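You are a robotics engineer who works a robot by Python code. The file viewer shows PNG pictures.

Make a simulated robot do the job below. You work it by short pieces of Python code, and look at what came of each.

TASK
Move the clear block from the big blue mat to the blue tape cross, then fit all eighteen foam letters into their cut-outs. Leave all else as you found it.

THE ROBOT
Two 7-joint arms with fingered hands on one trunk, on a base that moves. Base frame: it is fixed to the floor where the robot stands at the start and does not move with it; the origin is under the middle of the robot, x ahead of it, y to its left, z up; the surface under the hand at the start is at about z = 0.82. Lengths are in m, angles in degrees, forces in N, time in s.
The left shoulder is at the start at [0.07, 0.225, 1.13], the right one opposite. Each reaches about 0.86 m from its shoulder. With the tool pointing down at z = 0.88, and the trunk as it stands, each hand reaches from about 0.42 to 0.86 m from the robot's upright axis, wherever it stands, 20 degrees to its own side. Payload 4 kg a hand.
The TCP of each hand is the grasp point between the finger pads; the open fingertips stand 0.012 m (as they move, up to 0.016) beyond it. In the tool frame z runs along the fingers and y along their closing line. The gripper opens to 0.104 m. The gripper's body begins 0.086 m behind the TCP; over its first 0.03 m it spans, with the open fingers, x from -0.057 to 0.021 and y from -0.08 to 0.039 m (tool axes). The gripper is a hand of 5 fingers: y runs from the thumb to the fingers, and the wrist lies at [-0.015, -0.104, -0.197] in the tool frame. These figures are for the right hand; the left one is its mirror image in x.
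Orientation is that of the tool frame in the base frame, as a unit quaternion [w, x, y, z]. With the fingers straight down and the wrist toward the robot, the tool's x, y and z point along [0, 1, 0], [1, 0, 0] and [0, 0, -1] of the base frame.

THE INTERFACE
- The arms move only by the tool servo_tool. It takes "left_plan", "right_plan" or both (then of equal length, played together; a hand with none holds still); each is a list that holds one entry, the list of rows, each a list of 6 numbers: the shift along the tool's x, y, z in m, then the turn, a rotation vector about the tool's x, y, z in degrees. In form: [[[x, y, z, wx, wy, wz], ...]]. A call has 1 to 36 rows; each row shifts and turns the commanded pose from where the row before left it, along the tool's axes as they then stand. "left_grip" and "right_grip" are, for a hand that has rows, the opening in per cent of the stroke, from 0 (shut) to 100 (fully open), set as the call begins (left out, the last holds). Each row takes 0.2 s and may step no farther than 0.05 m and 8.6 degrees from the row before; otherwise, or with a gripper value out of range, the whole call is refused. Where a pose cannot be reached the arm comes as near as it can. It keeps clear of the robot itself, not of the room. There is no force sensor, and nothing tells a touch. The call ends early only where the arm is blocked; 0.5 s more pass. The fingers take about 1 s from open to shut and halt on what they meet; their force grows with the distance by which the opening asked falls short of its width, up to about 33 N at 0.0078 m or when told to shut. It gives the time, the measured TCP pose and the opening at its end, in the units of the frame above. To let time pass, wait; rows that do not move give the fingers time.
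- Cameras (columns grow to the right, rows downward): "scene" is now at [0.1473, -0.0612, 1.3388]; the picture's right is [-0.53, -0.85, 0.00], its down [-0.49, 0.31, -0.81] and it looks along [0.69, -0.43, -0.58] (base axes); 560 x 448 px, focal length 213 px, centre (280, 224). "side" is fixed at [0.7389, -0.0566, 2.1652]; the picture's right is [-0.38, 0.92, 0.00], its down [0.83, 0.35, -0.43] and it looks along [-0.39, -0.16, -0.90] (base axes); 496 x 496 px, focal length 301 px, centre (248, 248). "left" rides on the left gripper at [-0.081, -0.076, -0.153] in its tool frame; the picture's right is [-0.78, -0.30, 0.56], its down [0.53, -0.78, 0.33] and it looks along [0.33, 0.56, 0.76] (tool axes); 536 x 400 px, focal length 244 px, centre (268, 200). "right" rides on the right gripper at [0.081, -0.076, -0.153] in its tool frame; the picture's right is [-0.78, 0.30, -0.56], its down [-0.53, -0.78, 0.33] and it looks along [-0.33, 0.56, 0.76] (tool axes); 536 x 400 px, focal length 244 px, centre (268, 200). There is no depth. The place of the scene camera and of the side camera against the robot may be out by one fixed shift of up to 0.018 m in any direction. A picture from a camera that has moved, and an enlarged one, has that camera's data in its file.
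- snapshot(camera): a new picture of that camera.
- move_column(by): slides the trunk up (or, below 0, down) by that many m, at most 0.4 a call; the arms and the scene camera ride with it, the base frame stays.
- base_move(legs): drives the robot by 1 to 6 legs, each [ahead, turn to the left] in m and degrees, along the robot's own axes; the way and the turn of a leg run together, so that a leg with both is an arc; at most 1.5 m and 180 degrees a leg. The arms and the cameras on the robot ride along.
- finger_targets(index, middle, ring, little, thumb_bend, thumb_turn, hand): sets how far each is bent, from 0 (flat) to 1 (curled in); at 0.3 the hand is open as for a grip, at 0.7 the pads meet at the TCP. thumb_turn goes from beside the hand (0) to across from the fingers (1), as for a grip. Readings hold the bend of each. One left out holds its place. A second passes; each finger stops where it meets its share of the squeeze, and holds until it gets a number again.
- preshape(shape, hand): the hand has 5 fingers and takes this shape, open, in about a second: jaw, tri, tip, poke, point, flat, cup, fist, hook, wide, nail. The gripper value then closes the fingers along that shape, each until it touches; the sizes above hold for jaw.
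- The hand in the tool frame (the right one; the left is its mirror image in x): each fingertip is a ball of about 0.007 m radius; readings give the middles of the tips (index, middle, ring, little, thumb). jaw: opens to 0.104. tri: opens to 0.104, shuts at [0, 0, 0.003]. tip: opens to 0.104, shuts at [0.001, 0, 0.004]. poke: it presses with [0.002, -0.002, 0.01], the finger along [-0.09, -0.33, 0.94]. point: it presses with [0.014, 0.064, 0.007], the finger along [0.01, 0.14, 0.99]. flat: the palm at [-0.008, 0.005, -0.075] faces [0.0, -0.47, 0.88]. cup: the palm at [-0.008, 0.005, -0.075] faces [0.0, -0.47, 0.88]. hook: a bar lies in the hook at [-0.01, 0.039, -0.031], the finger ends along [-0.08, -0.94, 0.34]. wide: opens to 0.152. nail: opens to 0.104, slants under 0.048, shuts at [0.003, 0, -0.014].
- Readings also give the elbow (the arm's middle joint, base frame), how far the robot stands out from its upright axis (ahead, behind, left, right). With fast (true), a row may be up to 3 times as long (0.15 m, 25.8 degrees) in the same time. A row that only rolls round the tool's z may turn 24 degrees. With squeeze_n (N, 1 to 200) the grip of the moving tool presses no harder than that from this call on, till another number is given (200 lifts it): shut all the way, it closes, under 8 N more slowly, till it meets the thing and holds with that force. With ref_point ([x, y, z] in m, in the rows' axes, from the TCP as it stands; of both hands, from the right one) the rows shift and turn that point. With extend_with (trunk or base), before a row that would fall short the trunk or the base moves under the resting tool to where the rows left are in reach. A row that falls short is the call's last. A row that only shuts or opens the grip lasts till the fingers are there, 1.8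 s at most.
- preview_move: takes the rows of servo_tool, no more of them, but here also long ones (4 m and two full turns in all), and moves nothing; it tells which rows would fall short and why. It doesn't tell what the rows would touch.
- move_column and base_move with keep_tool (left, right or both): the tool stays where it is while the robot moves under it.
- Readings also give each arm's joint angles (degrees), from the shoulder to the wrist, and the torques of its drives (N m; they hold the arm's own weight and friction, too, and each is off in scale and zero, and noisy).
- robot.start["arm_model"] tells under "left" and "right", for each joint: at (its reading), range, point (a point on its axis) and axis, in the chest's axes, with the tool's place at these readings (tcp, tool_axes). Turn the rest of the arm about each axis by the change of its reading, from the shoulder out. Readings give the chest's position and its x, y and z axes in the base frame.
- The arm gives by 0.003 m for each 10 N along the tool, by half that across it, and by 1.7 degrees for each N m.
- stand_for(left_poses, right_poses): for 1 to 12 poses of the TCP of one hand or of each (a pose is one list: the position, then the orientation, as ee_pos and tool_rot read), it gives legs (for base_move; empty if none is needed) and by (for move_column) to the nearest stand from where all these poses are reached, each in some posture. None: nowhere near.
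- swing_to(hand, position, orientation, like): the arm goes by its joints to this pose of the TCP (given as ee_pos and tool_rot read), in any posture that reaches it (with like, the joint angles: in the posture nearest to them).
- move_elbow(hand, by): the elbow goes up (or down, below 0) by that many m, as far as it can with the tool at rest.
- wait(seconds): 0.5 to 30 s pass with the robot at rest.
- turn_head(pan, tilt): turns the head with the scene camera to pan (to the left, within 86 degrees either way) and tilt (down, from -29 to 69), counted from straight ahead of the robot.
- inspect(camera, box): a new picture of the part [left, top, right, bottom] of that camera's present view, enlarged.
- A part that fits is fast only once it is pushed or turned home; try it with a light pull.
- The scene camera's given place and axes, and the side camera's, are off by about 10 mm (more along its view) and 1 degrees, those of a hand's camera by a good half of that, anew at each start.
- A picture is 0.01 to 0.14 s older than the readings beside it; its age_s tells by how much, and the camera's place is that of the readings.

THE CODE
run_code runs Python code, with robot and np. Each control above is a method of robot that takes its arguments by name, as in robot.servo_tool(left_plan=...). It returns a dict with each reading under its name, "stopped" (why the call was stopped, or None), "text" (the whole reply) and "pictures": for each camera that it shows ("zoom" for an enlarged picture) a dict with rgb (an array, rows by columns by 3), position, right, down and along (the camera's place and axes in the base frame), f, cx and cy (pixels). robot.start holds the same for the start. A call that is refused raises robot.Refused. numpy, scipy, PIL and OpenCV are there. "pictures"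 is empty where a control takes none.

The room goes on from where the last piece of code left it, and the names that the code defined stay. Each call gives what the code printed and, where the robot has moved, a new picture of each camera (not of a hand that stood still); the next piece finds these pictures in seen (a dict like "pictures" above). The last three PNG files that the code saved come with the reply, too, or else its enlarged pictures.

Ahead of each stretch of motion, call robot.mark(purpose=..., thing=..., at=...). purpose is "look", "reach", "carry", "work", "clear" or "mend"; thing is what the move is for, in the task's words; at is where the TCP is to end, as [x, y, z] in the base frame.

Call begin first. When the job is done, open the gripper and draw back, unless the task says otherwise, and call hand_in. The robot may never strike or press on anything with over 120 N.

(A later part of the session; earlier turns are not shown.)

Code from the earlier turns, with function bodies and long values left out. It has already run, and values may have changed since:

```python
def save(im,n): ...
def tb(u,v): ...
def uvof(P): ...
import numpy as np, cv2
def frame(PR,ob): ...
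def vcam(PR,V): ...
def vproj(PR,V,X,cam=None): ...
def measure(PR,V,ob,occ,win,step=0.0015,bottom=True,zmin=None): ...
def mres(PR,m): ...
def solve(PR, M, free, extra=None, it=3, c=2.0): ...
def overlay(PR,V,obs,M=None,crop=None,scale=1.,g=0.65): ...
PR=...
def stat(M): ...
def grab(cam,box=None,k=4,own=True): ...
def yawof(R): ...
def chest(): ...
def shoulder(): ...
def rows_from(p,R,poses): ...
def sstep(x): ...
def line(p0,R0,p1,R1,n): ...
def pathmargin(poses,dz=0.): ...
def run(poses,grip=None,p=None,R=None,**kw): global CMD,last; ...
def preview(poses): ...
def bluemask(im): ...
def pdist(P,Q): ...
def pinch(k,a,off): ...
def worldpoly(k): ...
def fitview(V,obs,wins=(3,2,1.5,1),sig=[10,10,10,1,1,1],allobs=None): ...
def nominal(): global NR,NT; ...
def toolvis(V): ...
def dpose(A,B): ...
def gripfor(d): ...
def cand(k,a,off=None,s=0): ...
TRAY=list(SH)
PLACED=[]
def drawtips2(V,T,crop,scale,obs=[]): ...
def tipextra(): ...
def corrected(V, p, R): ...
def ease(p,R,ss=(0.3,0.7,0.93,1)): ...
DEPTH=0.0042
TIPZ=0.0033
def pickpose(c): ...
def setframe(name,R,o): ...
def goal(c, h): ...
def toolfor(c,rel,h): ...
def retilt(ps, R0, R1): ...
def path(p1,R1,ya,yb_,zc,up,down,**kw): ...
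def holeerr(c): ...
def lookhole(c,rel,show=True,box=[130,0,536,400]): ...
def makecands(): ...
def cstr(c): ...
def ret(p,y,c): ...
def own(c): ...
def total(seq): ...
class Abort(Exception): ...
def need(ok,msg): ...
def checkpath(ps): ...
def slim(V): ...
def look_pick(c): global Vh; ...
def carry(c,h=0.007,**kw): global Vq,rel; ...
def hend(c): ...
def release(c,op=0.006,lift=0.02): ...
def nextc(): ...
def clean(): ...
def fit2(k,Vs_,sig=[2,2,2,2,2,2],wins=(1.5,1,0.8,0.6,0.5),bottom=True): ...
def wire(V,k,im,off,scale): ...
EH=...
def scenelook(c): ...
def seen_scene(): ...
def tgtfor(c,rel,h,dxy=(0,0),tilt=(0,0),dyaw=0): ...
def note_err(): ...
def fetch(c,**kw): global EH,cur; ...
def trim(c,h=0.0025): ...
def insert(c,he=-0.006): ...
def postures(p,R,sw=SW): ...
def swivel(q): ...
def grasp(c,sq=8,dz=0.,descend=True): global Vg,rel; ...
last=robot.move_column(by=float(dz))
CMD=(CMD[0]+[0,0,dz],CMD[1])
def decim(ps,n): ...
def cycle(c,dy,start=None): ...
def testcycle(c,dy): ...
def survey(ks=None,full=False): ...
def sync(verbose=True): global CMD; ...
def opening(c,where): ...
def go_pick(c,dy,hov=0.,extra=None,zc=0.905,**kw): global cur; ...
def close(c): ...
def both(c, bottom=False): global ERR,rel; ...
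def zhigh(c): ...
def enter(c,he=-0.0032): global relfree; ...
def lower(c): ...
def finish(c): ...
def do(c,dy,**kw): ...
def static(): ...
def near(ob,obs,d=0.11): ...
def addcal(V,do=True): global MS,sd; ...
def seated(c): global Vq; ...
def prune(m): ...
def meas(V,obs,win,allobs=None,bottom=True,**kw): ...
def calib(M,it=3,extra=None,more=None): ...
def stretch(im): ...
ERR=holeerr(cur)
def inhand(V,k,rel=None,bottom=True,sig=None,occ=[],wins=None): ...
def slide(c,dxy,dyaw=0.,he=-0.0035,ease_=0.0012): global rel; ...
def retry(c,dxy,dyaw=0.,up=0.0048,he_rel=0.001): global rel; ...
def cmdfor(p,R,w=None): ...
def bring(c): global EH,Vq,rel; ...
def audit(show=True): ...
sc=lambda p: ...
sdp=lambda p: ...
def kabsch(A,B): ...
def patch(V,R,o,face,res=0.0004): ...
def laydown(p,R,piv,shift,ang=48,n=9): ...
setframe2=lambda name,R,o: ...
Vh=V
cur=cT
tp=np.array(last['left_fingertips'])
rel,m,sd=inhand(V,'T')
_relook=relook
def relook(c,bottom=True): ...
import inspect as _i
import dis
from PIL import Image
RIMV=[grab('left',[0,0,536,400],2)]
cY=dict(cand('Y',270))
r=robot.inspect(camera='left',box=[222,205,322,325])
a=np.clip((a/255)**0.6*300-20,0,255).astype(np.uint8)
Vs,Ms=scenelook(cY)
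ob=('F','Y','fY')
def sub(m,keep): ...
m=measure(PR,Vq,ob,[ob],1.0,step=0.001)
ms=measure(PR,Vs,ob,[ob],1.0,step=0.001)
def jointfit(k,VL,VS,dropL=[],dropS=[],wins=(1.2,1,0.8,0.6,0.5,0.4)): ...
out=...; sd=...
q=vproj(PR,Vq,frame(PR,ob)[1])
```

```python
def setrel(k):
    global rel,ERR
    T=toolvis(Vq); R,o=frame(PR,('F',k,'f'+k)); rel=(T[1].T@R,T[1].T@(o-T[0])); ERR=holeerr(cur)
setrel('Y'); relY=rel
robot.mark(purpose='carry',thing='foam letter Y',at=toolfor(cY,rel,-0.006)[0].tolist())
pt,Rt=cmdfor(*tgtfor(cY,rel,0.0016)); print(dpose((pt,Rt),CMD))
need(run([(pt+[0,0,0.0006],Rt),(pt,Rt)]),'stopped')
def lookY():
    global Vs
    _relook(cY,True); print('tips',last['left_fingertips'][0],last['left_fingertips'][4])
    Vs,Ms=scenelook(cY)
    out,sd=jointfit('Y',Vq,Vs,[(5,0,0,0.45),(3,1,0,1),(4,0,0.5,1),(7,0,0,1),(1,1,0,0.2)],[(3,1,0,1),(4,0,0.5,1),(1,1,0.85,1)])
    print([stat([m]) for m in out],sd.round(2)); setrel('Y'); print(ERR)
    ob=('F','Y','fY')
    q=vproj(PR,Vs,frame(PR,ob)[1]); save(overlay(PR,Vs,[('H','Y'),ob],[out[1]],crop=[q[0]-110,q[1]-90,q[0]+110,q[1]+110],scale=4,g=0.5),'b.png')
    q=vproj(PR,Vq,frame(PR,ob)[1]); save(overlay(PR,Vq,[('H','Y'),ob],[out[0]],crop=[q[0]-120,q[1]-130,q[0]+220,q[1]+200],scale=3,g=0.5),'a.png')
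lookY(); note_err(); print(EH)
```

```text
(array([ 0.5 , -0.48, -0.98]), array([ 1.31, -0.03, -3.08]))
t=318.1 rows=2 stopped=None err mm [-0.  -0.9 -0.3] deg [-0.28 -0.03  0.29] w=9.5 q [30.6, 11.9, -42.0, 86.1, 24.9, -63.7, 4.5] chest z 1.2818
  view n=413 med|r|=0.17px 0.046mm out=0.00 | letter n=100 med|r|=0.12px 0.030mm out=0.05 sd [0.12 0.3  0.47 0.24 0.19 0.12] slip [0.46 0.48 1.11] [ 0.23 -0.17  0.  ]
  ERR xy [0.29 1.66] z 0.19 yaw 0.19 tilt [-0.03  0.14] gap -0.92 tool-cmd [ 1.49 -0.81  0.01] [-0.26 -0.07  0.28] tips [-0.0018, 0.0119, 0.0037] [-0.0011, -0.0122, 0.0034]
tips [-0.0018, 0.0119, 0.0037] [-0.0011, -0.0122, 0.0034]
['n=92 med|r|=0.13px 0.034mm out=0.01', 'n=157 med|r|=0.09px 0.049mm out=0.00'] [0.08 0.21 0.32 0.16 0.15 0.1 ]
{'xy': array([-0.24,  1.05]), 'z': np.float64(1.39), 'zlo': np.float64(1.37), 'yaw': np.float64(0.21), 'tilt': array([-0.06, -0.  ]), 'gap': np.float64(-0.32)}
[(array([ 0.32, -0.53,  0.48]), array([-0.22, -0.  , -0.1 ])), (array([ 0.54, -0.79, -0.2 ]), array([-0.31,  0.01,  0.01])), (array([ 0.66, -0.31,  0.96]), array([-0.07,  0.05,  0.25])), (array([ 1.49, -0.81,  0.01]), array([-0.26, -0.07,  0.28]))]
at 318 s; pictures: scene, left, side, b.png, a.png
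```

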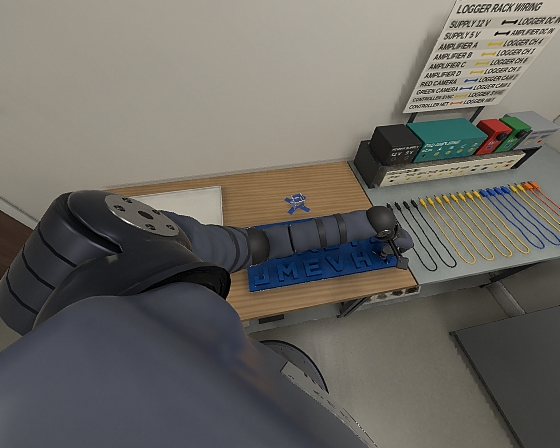

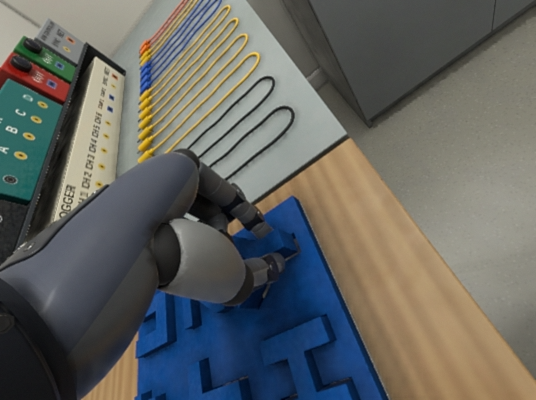

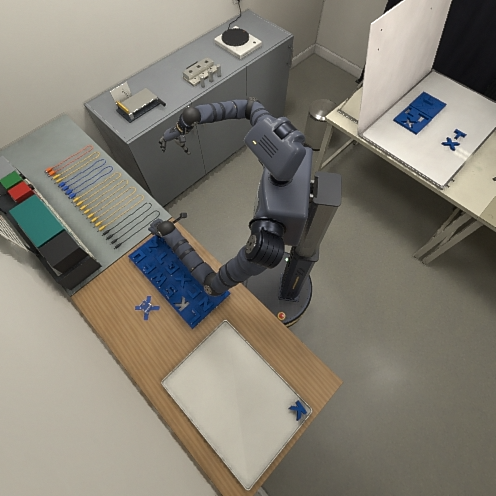

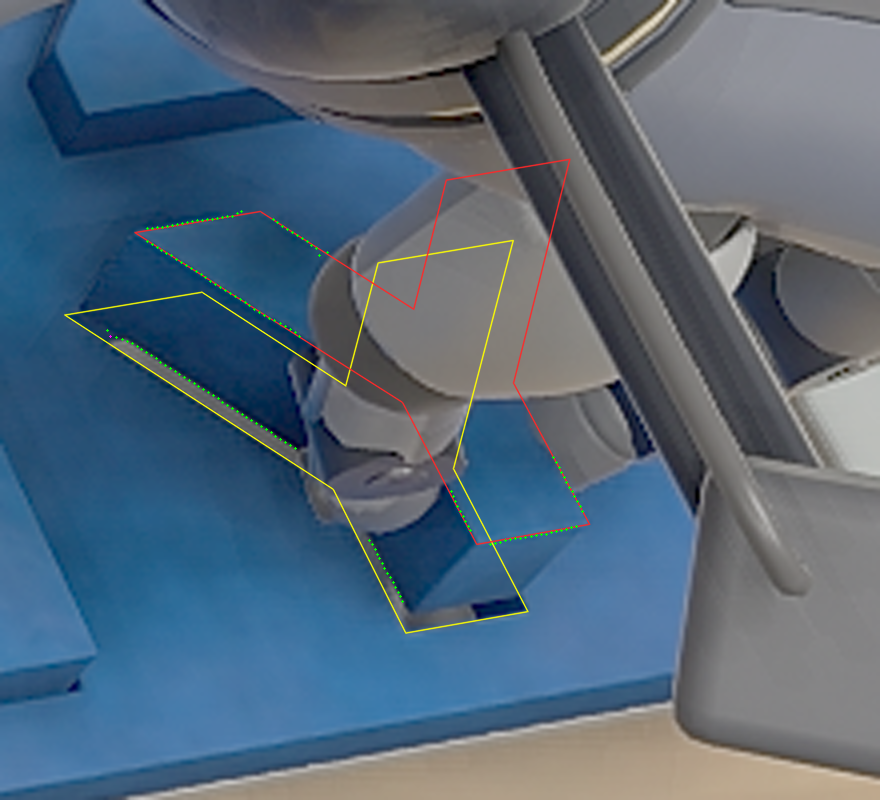

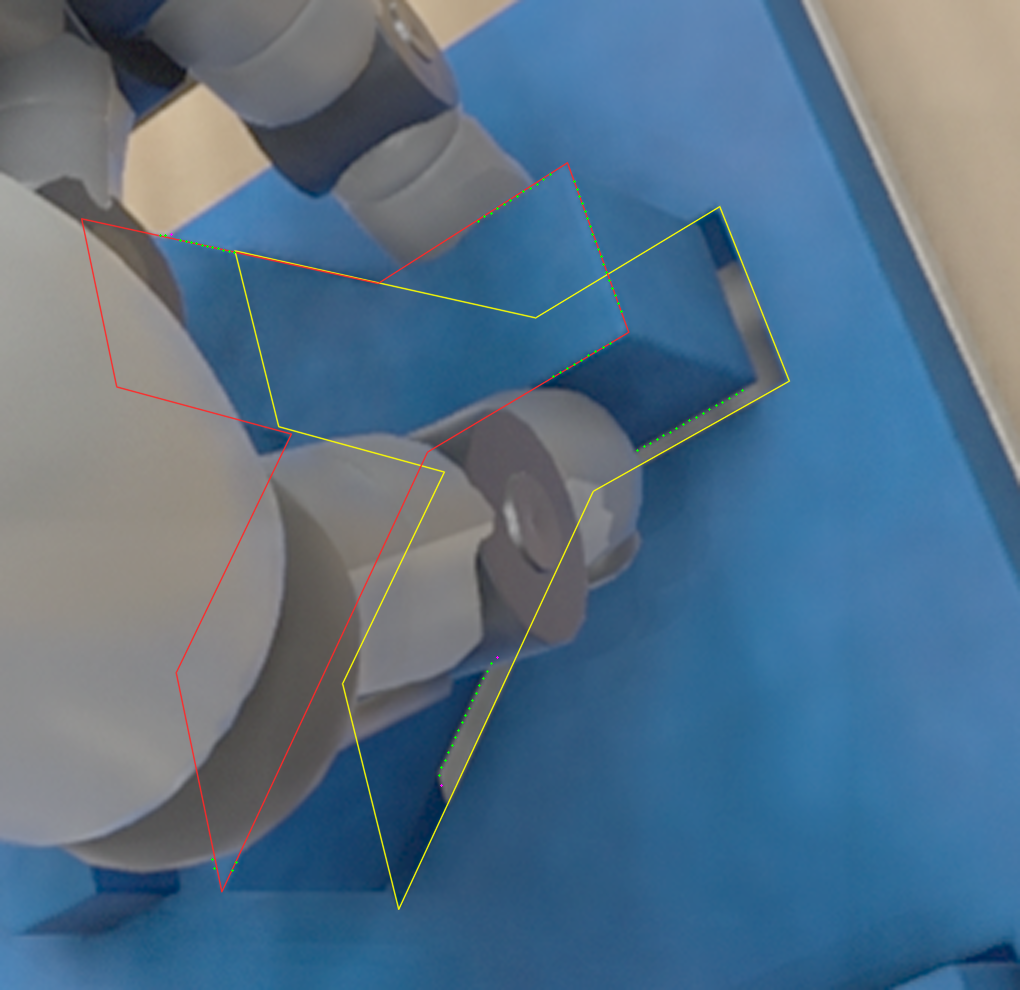

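```python
p,R=CMD; Rg,_=goal(cY,0); d=Rg@np.r_[0.1,-0.75,0]*1e-3
need(run([(p+d+[0,0,-0.0002],R),(p+d+[0,0,-0.0005],R)]),'stopped'); lookY(); note_err(); print(EH[-1])
```

```text
t=318.5 rows=2 stopped=None err mm [-0.1 -0.5 -0.8] deg [-0.28 -0.03  0.29] w=9.5 q [30.5, 11.8, -42.0, 86.2, 24.8, -63.7, 4.6] chest z 1.2818
  view n=415 med|r|=0.17px 0.044mm out=0.00 | letter n=98 med|r|=0.09px 0.023mm out=0.05 sd [0.13 0.32 0.5  0.24 0.19 0.12] slip [0.56 0.55 1.22] [ 0.16  0.02 -0.01]
  ERR xy [0.55 0.55] z -0.14 yaw 0.22 tilt [-0.04  0.15] gap 0.11 tool-cmd [ 1.09 -0.83  0.17] [-0.26 -0.07  0.28] tips [-0.0018, 0.0119, 0.0037] [-0.0011, -0.0122, 0.0034]
tips [-0.0018, 0.0119, 0.0037] [-0.0011, -0.0122, 0.0034]
['n=93 med|r|=0.13px 0.034mm out=0.00', 'n=161 med|r|=0.10px 0.054mm out=0.02'] [0.08 0.2  0.3  0.16 0.15 0.11]
{'xy': array([-0.02, -0.06]), 'z': np.float64(1.22), 'zlo': np.float64(1.21), 'yaw': np.float64(0.2), 'tilt': array([0.01, 0.01]), 'gap': np.float64(0.65)}
(array([ 1.09, -0.83,  0.17]), array([-0.26, -0.07,  0.28]))
at 319 s; pictures: scene, side, b.png, a.png
```

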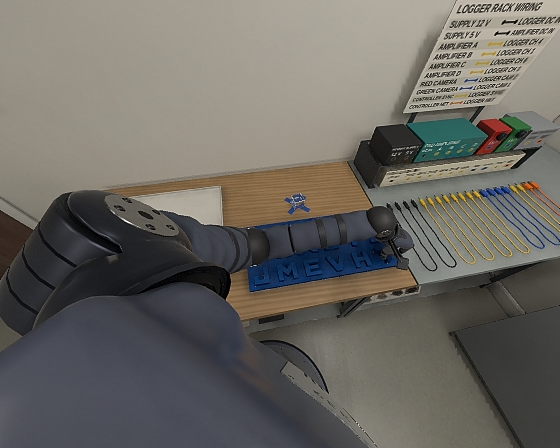

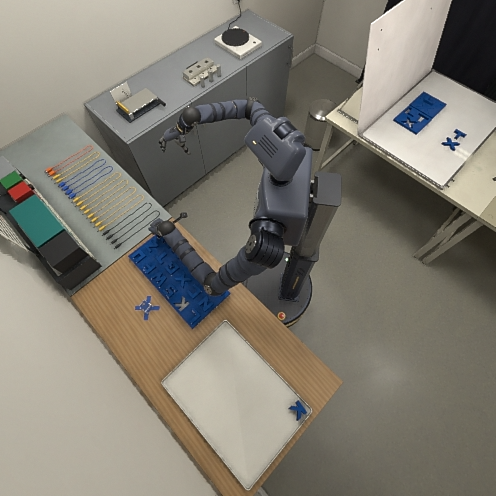

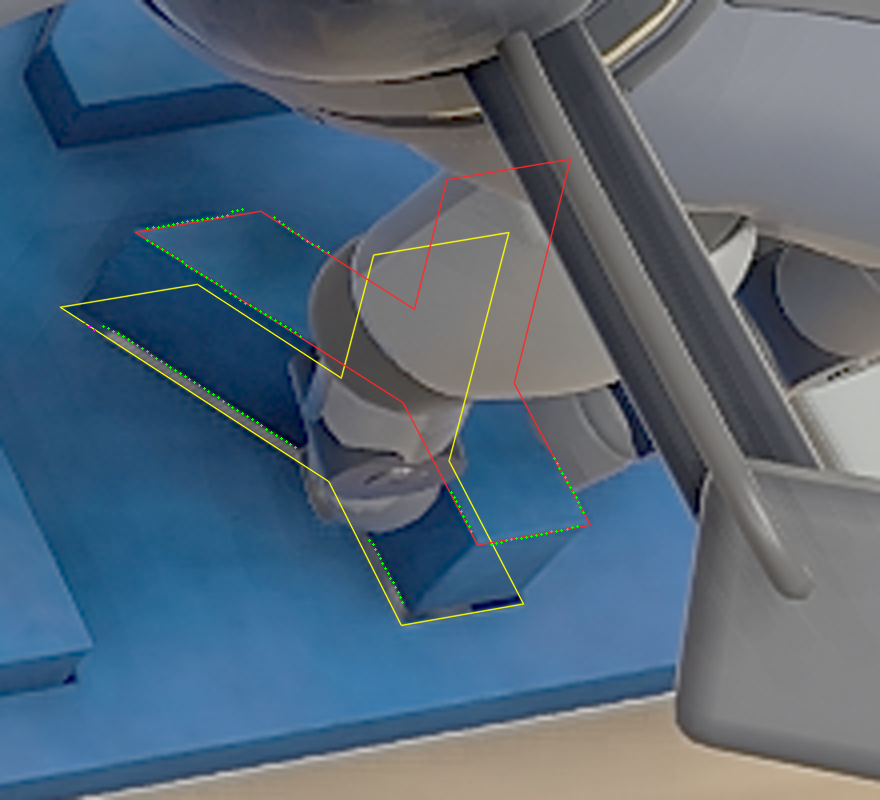

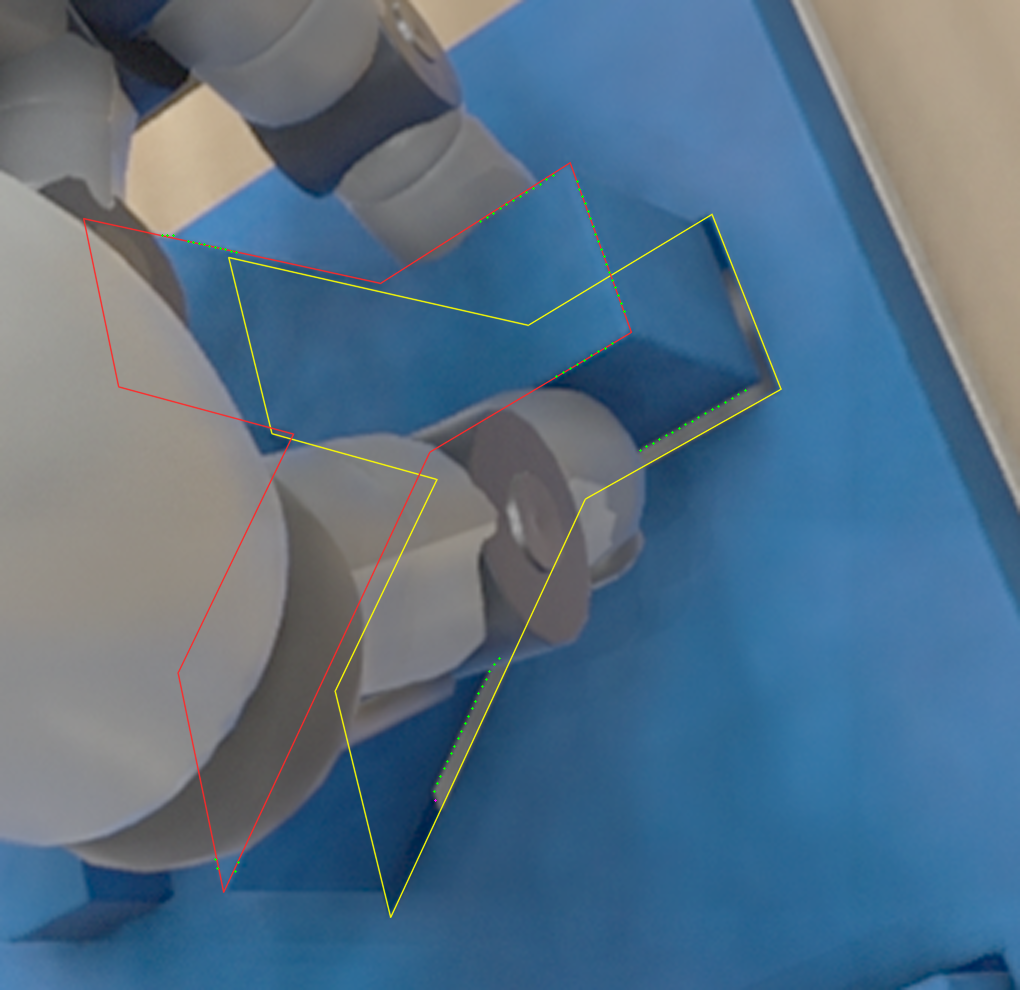

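```python
p,R=CMD; relfree=rel
need(run([(p+[0.0001,0,-0.001],R),(p+[0.0002,0,-0.0022],R),(p+[0.0002,0,-0.004],R)]),'stopped'); lookY(); note_err(); print(EH[-1])
```

```text
t=319.4 rows=3 stopped=None err mm [-0.3 -1.  -0.3] deg [-0.28 -0.03  0.29] w=9.5 q [30.3, 11.7, -42.1, 85.5, 24.6, -63.0, 4.4] chest z 1.2818
  view n=378 med|r|=0.16px 0.042mm out=0.00 | letter n=100 med|r|=0.11px 0.027mm out=0.02 sd [0.13 0.34 0.54 0.3  0.19 0.12] slip [1.   0.93 1.4 ] [ 0.04  1.89 -0.07]
  ERR xy [1.2  1.55] z -4.58 yaw 0.33 tilt [1.86 0.09] gap -1.01 tool-cmd [ 0.67 -1.08 -0.26] [-0.23 -0.03  0.29] tips [-0.0018, 0.0119, 0.0037] [-0.0011, -0.0122, 0.0034]
tips [-0.0018, 0.0119, 0.0037] [-0.0011, -0.0122, 0.0034]
['n=78 med|r|=0.26px 0.065mm out=0.04', 'n=159 med|r|=0.16px 0.087mm out=0.00'] [0.11 0.34 0.48 0.22 0.23 0.17]
{'xy': array([ 0.  , -0.66]), 'z': np.float64(-0.12), 'zlo': np.float64(-1.36), 'yaw': np.float64(-0.53), 'tilt': array([ 1.66, -3.61]), 'gap': np.float64(0.12)}
(array([ 0.67, -1.08, -0.26]), array([-0.23, -0.03,  0.29]))
at 319 s; pictures: scene, left, side, b.png, a.png
```

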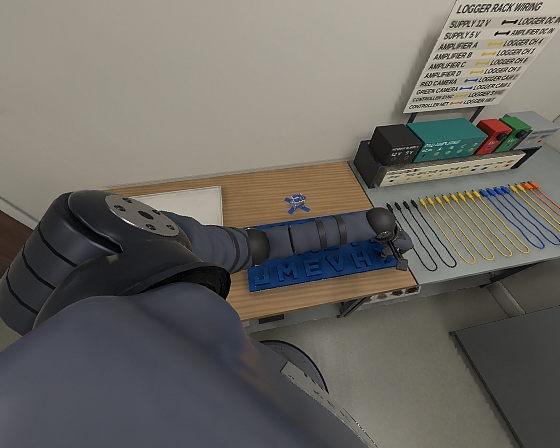

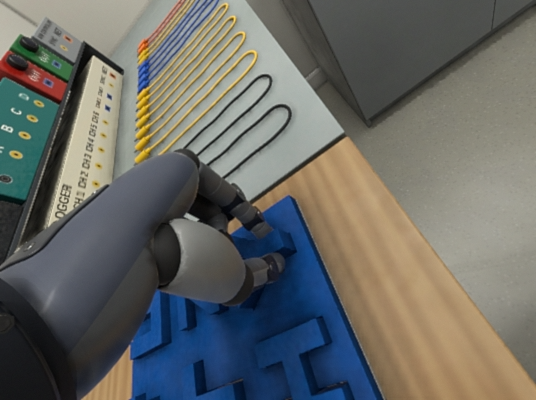

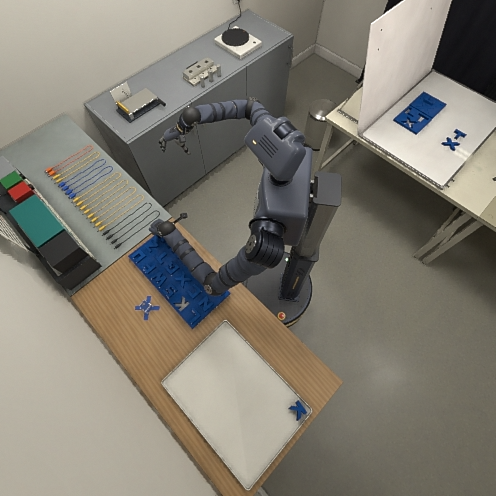

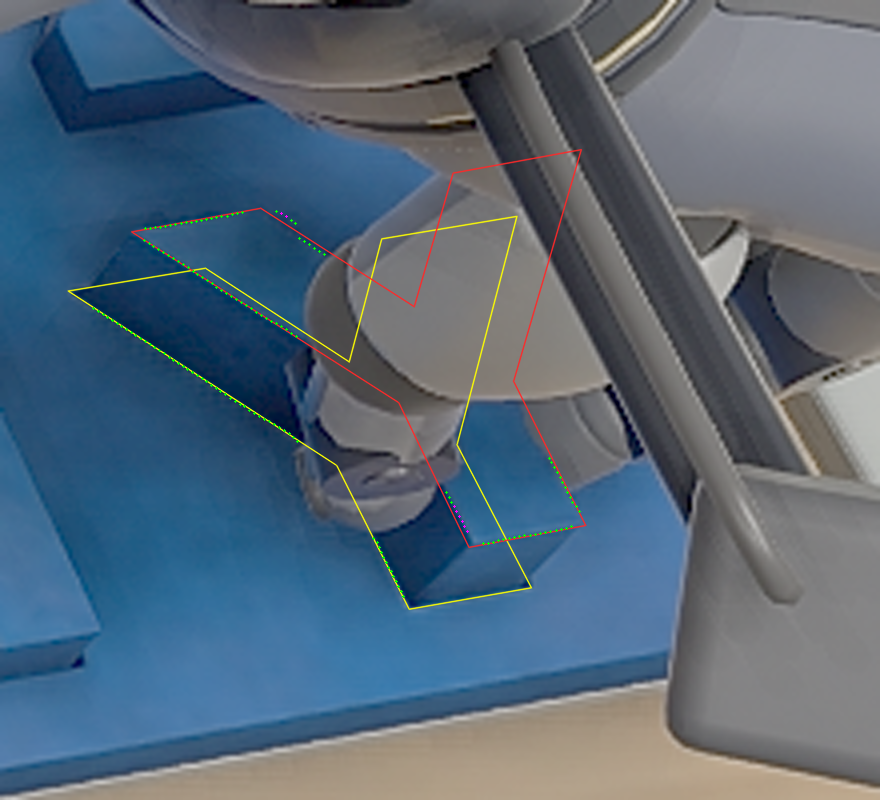

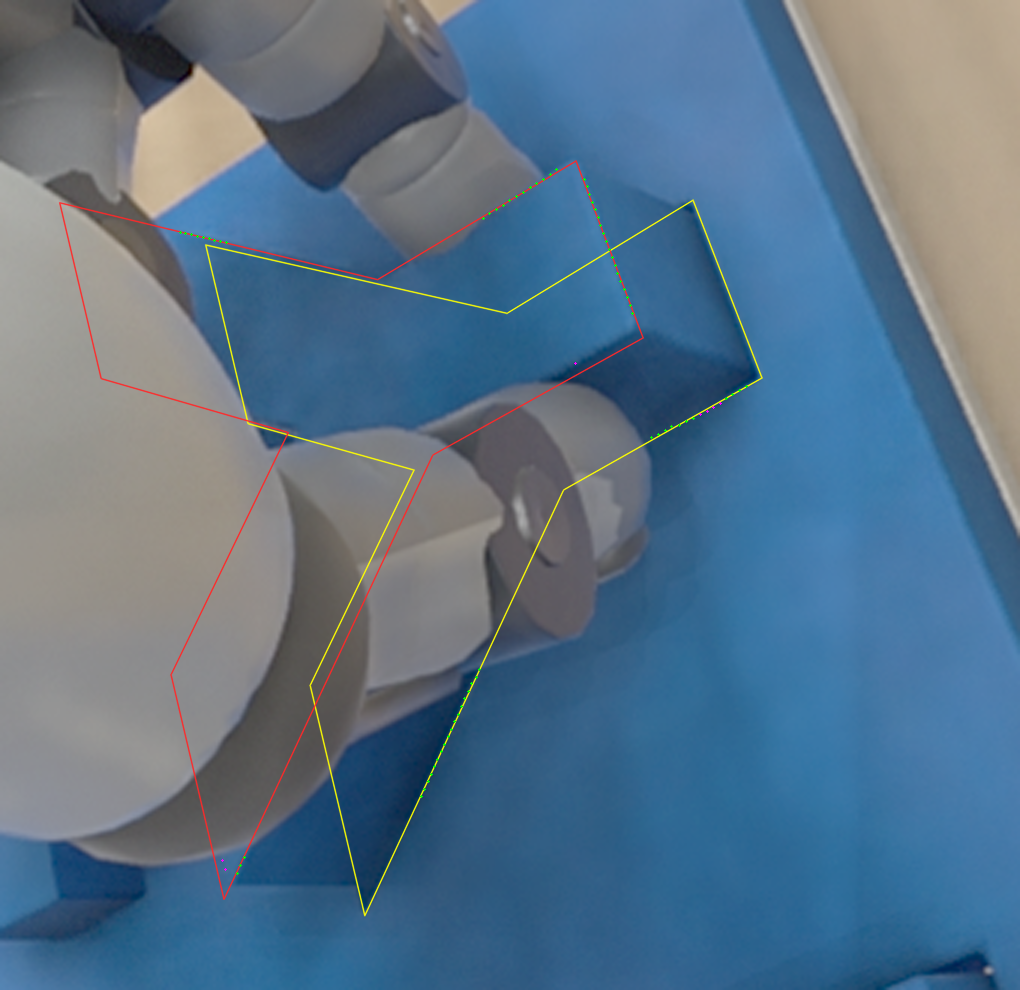

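```python
rel=relfree; T_=toolvis(Vq); setframe('fY',T_[1]@rel[0],T_[0]+T_[1]@rel[1]); ERR=holeerr(cY); print(ERR, 'hend',hend(cY) if callable(hend) else hend)
need(ERR['z']<-2,'z')
lower(cY); release(cY,op=opening(cY,'mat')); clean(); print(PLACED,TRAY)
```

```text
{'xy': array([ 0.28, -0.19]), 'z': np.float64(-3.22), 'zlo': np.float64(-3.25), 'yaw': np.float64(0.21), 'tilt': array([-0.03,  0.03]), 'gap': np.float64(0.47)} hend -0.007734362593081218
t=320.1 rows=2 stopped=None err mm [ 0.9 -0.8 -0.4] deg [-0.28 -0.03  0.29] w=9.5 q [30.1, 11.7, -42.2, 85.1, 24.5, -62.4, 4.3] chest z 1.2818
  opening mat +8 mm, room 3.1
t=322.5 rows=5 stopped=None err mm [ 0.1 -0.5 -0.1] deg [-0.39 -0.01  0.29] w=20.7 q [31.0, 12.0, -41.7, 87.9, 24.9, -65.6, 5.1] chest z 1.2818
SEATED? Y n=122 med|r|=0.13px 0.036mm out=0.02 xy [0.51 0.06] z -11.50 yaw -0.23 tilt [ 0.62 -0.49] sd [0.12 0.27 0.42 0.27 0.25 0.11] | view n=429 med|r|=0.17px 0.048mm out=0.00
['G', 'H', 'F', 'C', 'W', 'U', 'M', 'E', 'L', 'J', 'Z', 'V', 'T', 'S', 'N', 'X', 'Y'] ['K']
at 322 s; pictures: scene, left, side, c.png
```

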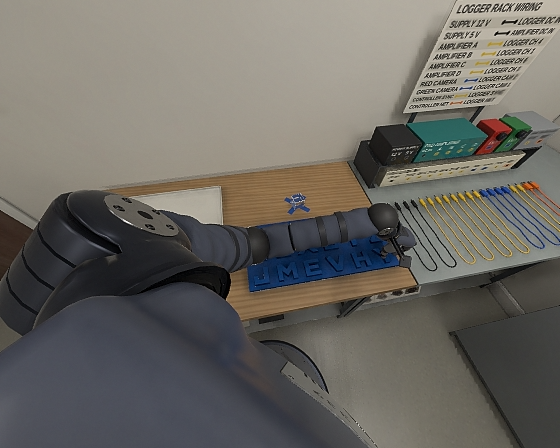

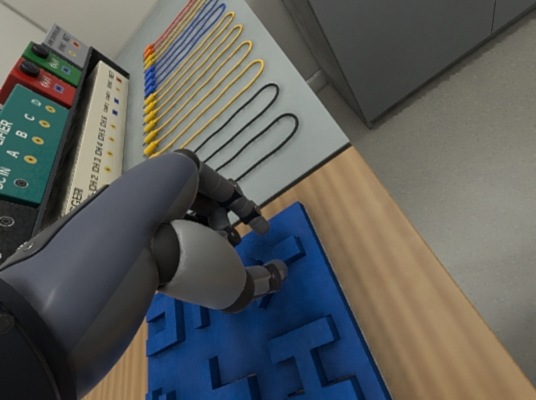

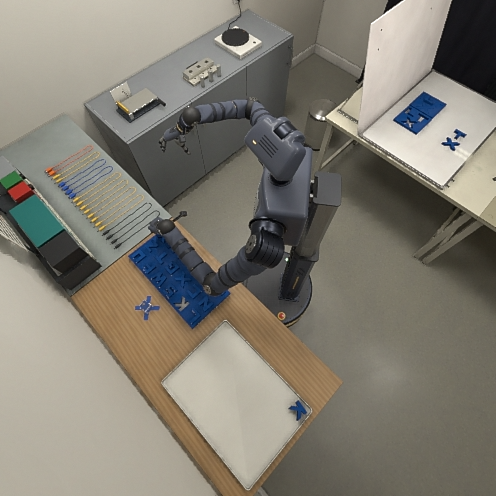

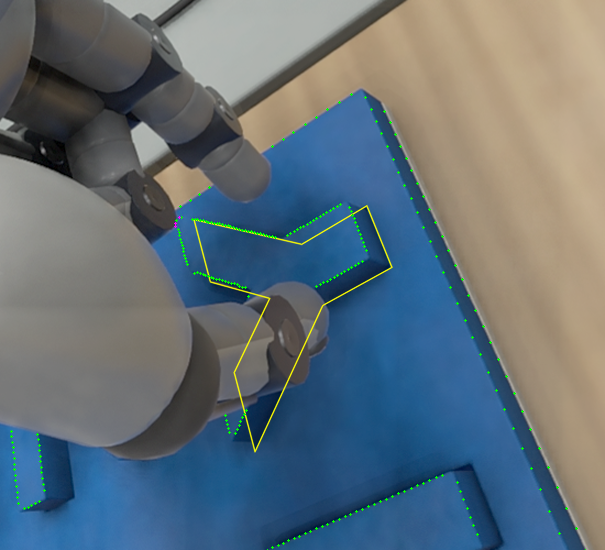

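```python
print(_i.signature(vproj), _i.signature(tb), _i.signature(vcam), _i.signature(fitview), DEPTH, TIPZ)
for V in RIMV: print({k:(v.shape if hasattr(v,'shape') and v.size>9 else v) for k,v in V.items() if not k.startswith('_')})
Image.fromarray(RIMV[0]['rgb']).save('a.png'); Image.fromarray(RIMV[1]['rgb']).save('b.png')
```

```text
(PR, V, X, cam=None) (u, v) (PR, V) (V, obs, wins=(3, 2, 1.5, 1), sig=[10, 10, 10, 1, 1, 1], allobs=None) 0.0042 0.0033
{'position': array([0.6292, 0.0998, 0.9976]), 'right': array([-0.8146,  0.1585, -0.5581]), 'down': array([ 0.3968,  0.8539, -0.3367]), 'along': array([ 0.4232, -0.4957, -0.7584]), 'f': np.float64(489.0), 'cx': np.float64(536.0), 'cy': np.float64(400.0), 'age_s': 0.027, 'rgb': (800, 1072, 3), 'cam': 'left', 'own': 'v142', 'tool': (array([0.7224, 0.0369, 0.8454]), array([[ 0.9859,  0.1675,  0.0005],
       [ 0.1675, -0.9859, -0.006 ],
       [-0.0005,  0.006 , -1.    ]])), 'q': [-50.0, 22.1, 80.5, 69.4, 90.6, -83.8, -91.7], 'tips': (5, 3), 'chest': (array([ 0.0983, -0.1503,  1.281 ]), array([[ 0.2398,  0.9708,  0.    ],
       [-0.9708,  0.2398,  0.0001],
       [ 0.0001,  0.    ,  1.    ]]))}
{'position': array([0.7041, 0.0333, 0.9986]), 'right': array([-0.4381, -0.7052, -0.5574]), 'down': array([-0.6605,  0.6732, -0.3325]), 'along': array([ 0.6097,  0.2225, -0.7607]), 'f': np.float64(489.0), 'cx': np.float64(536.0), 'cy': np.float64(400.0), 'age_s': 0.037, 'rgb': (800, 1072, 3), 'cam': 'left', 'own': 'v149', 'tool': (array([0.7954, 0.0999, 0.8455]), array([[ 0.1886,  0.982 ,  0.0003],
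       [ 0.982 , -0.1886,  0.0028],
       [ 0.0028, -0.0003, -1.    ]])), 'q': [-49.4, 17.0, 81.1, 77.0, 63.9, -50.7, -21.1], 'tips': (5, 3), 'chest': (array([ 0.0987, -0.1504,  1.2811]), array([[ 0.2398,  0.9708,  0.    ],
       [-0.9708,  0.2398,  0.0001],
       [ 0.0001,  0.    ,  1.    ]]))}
at 322 s; pictures: a.png, b.png
```

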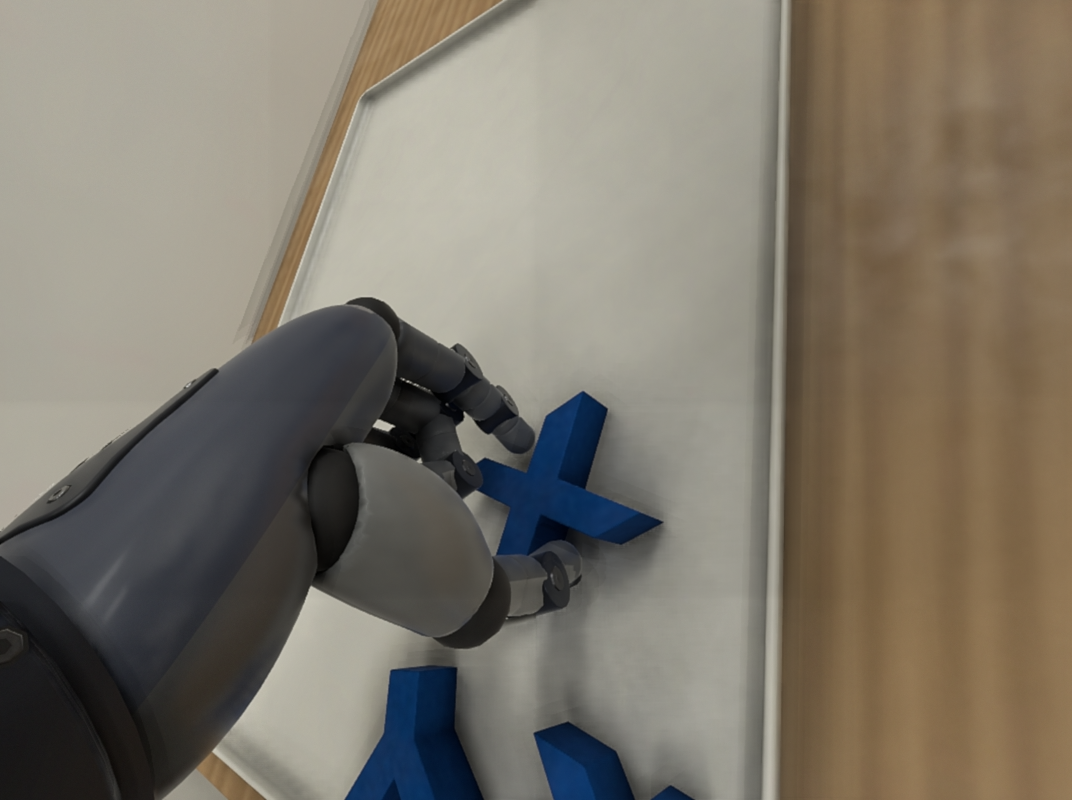

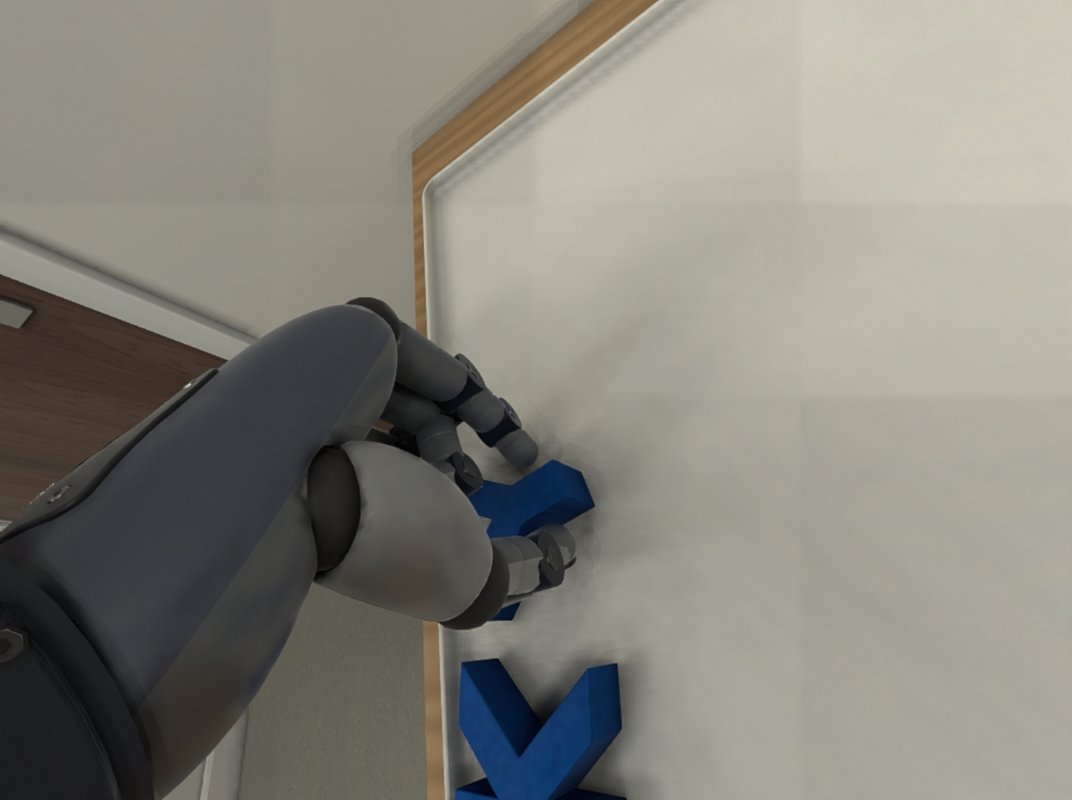

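```python
from scipy.optimize import least_squares
import cv2
VSD=grab('side',[150,310,330,496],5)
print(VSD.keys())
try:
    M=fitview(VSD,[('L','K')],wins=(2,1.5,1),sig=[1,1,1,.05,.05,.05]); print(stat(M))
except Exception as e: print('fit',e)
def rimpts(x,side,n=40):
    uL,uR,vN,vF,a,z=x; t=np.linspace(0.06,0.94,n)
    P={'N':np.c_[uL+(uR-uL)*t,vN+0*t],'F':np.c_[uL+(uR-uL)*t,vF+0*t],'L':np.c_[uL+0*t,vN+(vF-vN)*t],'R':np.c_[uR+0*t,vN+(vF-vN)*t]}[side]
    c=np.array([-0.42,0.58]); Rm=np.array([[np.cos(a),-np.sin(a)],[np.sin(a),np.cos(a)]]); P=(P-c)@Rm.T+c
    return np.array([np.r_[np.array(tb(*p))[:2],z] for p in P])
x=np.array([-0.468,-0.033,0.572,0.935,0,0.833])
def meas(V,side,x,w):
    X=rimpts(x,side); q=vproj(PR,V,X); cen=vproj(PR,V,(X+0.002*(rimpts(x,{'N':'F','F':'N','L':'R','R':'L'}[side])-X)/0.4))
    im=V['rgb'].astype('f4'); g=(im[...,0]-im[...,2])/(im.sum(2)+30); out=[]
    for i in range(len(q)-1):
        d=q[i+1]-q[i]; nn=np.array([-d[1],d[0]])/np.linalg.norm(d)
        if nn@(cen[i]-q[i])>0: nn=-nn
        s=np.arange(-w,w,0.25); p=q[i]+s[:,None]*nn
        if p.min()<2 or p[:,0].max()>im.shape[1]-3 or p[:,1].max()>im.shape[0]-3: continue
        v=cv2.remap(g,(p[:,0]-0.5).astype('f4')[None],(p[:,1]-0.5).astype('f4')[None],cv2.INTER_LINEAR)[0]
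        lo,hi=v[:6].mean(),v.max()
        if hi<0.14 or lo>0.06: continue
        j=np.argmax(v>(lo+hi)/2); out.append((i,p[j],nn))
    return out
Vs3=[RIMV[0],RIMV[1],VSD]
for w in (22,10,6):
    MM=[(V,s,meas(V,s,x,w)) for V in Vs3 for s in 'NFLR']
    def res(x):
        r=[]
        for V,s,o in MM:
            if not o: continue
            q=vproj(PR,V,rimpts(x,s))
            for i,p,nn in o:
                d=q[i+1]-q[i]; n2=np.array([-d[1],d[0]])/np.linalg.norm(d); r.append((p-q[i])@n2*np.sign(n2@nn))
        return np.array(r)
    S=least_squares(res,x,loss='soft_l1',x_scale=1e-3); x=S.x; print(x.round(4),np.median(np.abs(S.fun)),[(s,len(o)) for V,s,o in MM])
r=res(x); j=0
for V,s,o in MM:
    if o: print(V['cam'],s,len(o),np.median(r[j:j+len(o)]).round(2)); j+=len(o)
RIMX=x
print('K',np.round([uvof(p) for p in worldpoly('K')],4).tolist())
```

```text
dict_keys(['position', 'right', 'down', 'along', 'f', 'cx', 'cy', 'age_s', 'rgb', 'cam', 'own', 'tool', 'q', 'tips', 'chest'])
n=84 med|r|=0.05px 0.042mm out=0.00
[-0.4625 -0.0005  0.5676  0.9284  0.0069  0.8345] 0.2874832351497175 [('N', 7), ('F', 16), ('L', 4), ('R', 1), ('N', 0), ('F', 14), ('L', 20), ('R', 0), ('N', 39), ('F', 39), ('L', 39), ('R', 0)]
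[-0.4624 -3.8582  0.5677  0.9283  0.0072  0.8346] 0.2973702303667478 [('N', 4), ('F', 17), ('L', 5), ('R', 0), ('N', 0), ('F', 14), ('L', 19), ('R', 0), ('N', 39), ('F', 39), ('L', 39), ('R', 0)]
numpy/_core/fromnumeric.py:3860: RuntimeWarning: Mean of empty slice.
  return _methods._mean(a, axis=axis, dtype=dtype,
numpy/_core/_methods.py:144: RuntimeWarning: invalid value encountered in scalar divide
  ret = ret.dtype.type(ret / rcount)
[-0.4624 -3.8582  0.5677  0.9283  0.0072  0.8346] nan [('N', 0), ('F', 0), ('L', 0), ('R', 0), ('N', 0), ('F', 0), ('L', 0), ('R', 0), ('N', 0), ('F', 0), ('L', 0), ('R', 0)]
K [[-0.3976, 0.5838], [-0.3956, 0.5977], [-0.413, 0.6003], [-0.393, 0.6153], [-0.3903, 0.634], [-0.4191, 0.6123], [-0.4406, 0.6413], [-0.4433, 0.6226], [-0.4284, 0.6025], [-0.4459, 0.6051], [-0.4479, 0.5911]]
at 322 s; pictures: 2687_zoom.png, 2688_zoom.png, 2689_zoom.png
```

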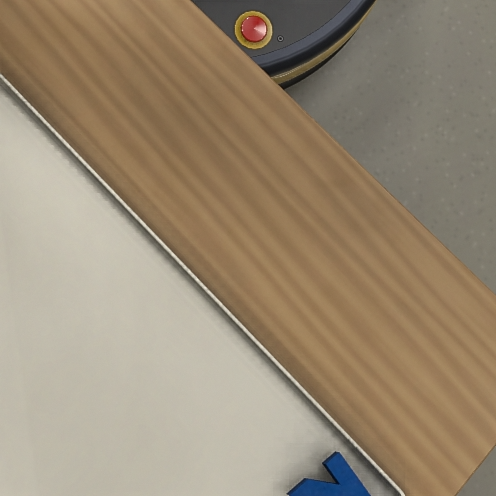

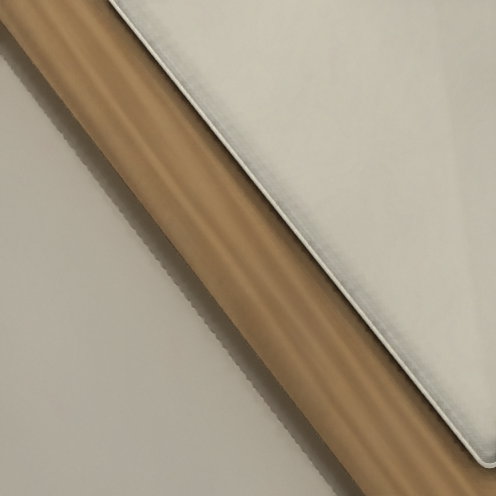

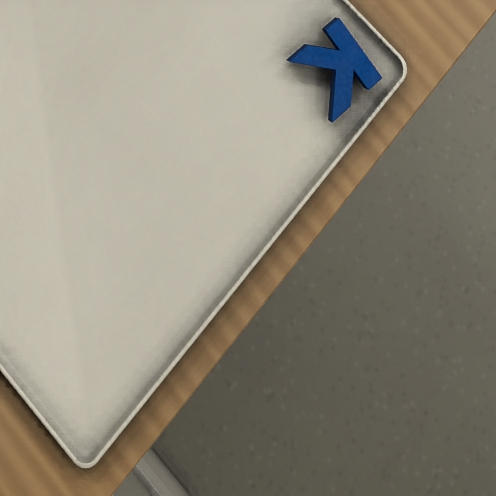

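```python
sync(); cK=cand('K',270); DEPTH=0.0038
dy=round(cK['y0']-yawof(CMD[1])); r=testcycle(cK,dy); print(dy,r); need(r[0].startswith('every row'),r)
go_pick(cK,dy,extra=0.008)
T_=toolvis(Vh); tp=np.array(last['left_fingertips']); 
for i in (0,4):
    w=T_[0]+T_[1]@tp[i]; print(i,np.round(uvof(w),4),w[2].round(4))
print(np.round([uvof(p) for p in worldpoly('K')],4).tolist())
r=robot.inspect(camera='left',box=[200,190,360,330]); a=r['pictures']['zoom']['rgb']; Image.fromarray(a).resize((a.shape[1]*2,a.shape[0]*2),Image.BICUBIC).save('z.png')
```

```text
sync [ 0.09 -0.22  0.22] [-0.014 -0.007 -0.002] rms 0.86 tip dev 0.83
81 ('every row is in reach', 20, 27, 18)
K a270 off0 s0 y0 -31 y1 -113 margin 27 (31 34) span 42 rim -5 n 19 {}
path rows 27 margin 28 wall gap 0.15 | every row is in reach
t=328.2 rows=27 stopped=None err mm [ 2.2 -1.3 -1.6] deg [-0.2  -0.11  0.01] w=31.6 q [-48.1, 11.3, 93.7, 70.7, 79.3, -66.7, -60.9] chest z 1.282
Traceback (most recent call last):
  File "code114", line 3, in <module>
    go_pick(cK,dy,extra=0.008)
    ~~~~~~~^^^^^^^^^^^^^^^^^^^
  File "code25", line 4, in fitview
    M=meas(V,obs,win,allobs=allobs,bottom=win<2.5); solve(PR,M,{V['own']:(np.zeros(6),sig)})
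TypeError: meas() got an unexpected keyword argument 'allobs'
at 328 s; pictures: scene, left, side, 2712_zoom.png, 2713_zoom.png, 2714_zoom.png
```

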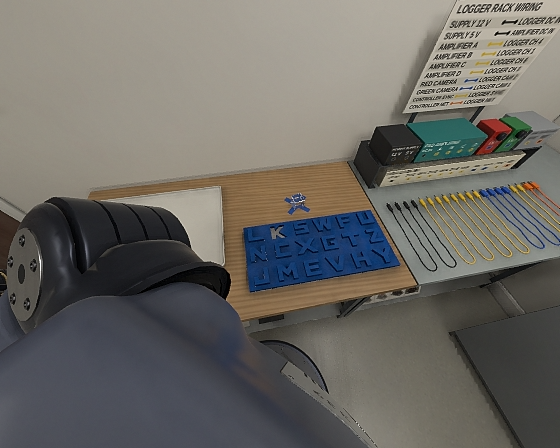

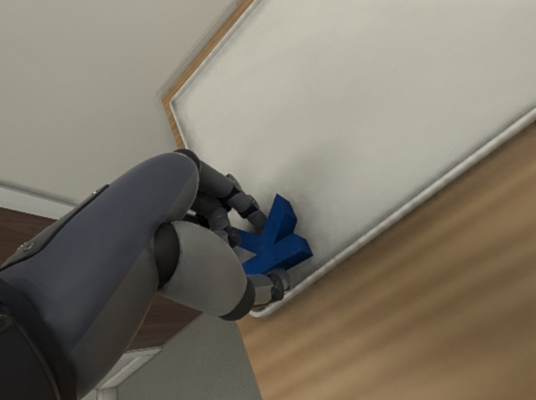

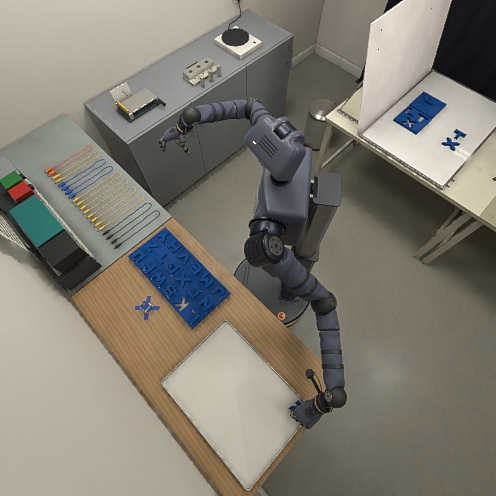

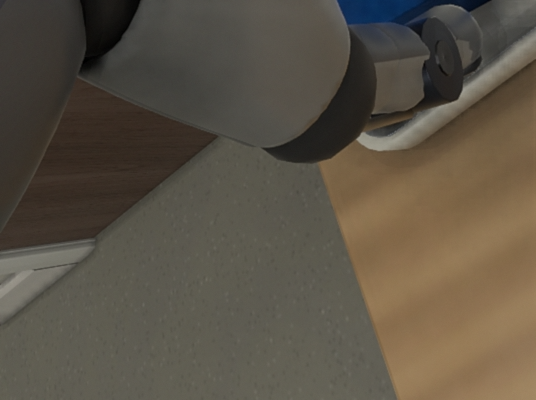

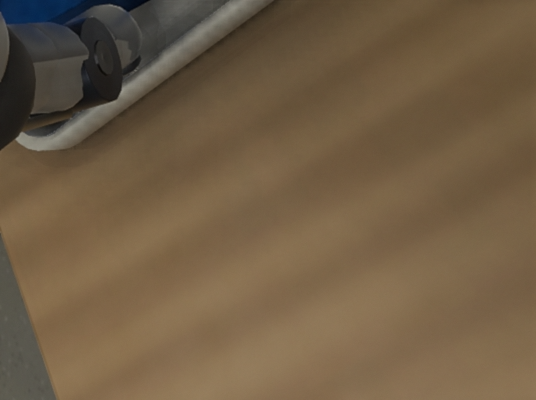

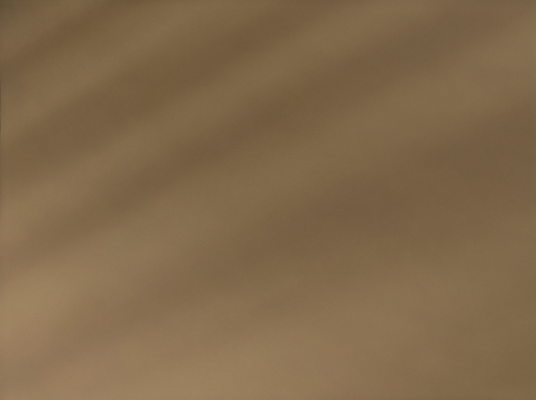

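```python
import linecache, gc, types
keys=[k for k in linecache.cache if k.startswith('code')]
exec(''.join(linecache.cache['code58'][2][9:12]))
mine=set('r a k m ms e lv s q ob out sd Vs Ms p R Rg d o R2 p2 pt Rt x S M MM w V j f L l i keys dy sub res re gc types Vs3'.split())
def gl(co):
    s={i.argval for i in dis.get_instructions(co) if i.opname=='LOAD_GLOBAL'}
    for c in co.co_consts:
        if isinstance(c,types.CodeType): s|=gl(c)
    return s
for n_,f_ in list(globals().items()):
    if isinstance(f_,types.FunctionType) and f_.__code__.co_filename.startswith('code'):
        u_=gl(f_.__code__)&mine
        if u_: print(n_,f_.__code__.co_filename,u_)
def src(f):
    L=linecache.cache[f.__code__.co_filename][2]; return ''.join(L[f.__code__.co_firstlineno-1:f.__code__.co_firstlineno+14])
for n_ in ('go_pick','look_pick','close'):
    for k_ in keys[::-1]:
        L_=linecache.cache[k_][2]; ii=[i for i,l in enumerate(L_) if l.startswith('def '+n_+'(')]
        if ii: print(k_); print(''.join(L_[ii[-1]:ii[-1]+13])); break
```

```text
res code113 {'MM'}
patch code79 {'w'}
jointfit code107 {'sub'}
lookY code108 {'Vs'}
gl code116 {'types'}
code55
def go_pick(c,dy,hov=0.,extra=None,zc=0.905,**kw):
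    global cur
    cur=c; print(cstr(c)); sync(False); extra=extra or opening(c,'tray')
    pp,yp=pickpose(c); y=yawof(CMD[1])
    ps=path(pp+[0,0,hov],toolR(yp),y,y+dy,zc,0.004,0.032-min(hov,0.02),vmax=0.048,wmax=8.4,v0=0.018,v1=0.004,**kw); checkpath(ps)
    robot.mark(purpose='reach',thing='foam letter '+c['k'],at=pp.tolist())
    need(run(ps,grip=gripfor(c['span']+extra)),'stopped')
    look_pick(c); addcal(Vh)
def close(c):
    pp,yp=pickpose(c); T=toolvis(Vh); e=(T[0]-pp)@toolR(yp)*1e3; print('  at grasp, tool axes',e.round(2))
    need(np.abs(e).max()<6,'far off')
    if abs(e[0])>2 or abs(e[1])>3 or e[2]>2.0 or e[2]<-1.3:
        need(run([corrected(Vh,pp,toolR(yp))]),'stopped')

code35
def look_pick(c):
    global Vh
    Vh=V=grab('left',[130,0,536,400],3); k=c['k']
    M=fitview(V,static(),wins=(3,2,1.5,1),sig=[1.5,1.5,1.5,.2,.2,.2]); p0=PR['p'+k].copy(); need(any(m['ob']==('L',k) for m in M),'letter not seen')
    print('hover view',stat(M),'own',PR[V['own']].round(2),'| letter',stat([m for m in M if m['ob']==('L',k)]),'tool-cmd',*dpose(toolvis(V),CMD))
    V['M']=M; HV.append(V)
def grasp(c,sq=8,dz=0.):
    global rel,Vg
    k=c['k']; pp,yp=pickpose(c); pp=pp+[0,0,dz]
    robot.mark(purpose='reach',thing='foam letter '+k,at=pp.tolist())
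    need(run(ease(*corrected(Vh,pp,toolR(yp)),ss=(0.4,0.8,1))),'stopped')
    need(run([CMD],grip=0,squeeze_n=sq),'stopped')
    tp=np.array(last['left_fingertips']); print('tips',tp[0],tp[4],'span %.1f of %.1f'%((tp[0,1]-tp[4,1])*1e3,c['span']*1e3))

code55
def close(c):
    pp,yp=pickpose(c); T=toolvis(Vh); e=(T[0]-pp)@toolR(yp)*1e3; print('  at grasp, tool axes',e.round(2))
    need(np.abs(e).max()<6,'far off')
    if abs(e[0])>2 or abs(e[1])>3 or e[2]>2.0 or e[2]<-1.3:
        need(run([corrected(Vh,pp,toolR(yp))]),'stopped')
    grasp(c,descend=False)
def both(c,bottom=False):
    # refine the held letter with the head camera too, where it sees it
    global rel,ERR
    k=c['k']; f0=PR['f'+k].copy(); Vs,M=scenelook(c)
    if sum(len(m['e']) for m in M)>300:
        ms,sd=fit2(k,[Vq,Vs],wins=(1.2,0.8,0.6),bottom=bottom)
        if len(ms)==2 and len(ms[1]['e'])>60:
at 328 s; pictures: none, as the robot has not moved
```

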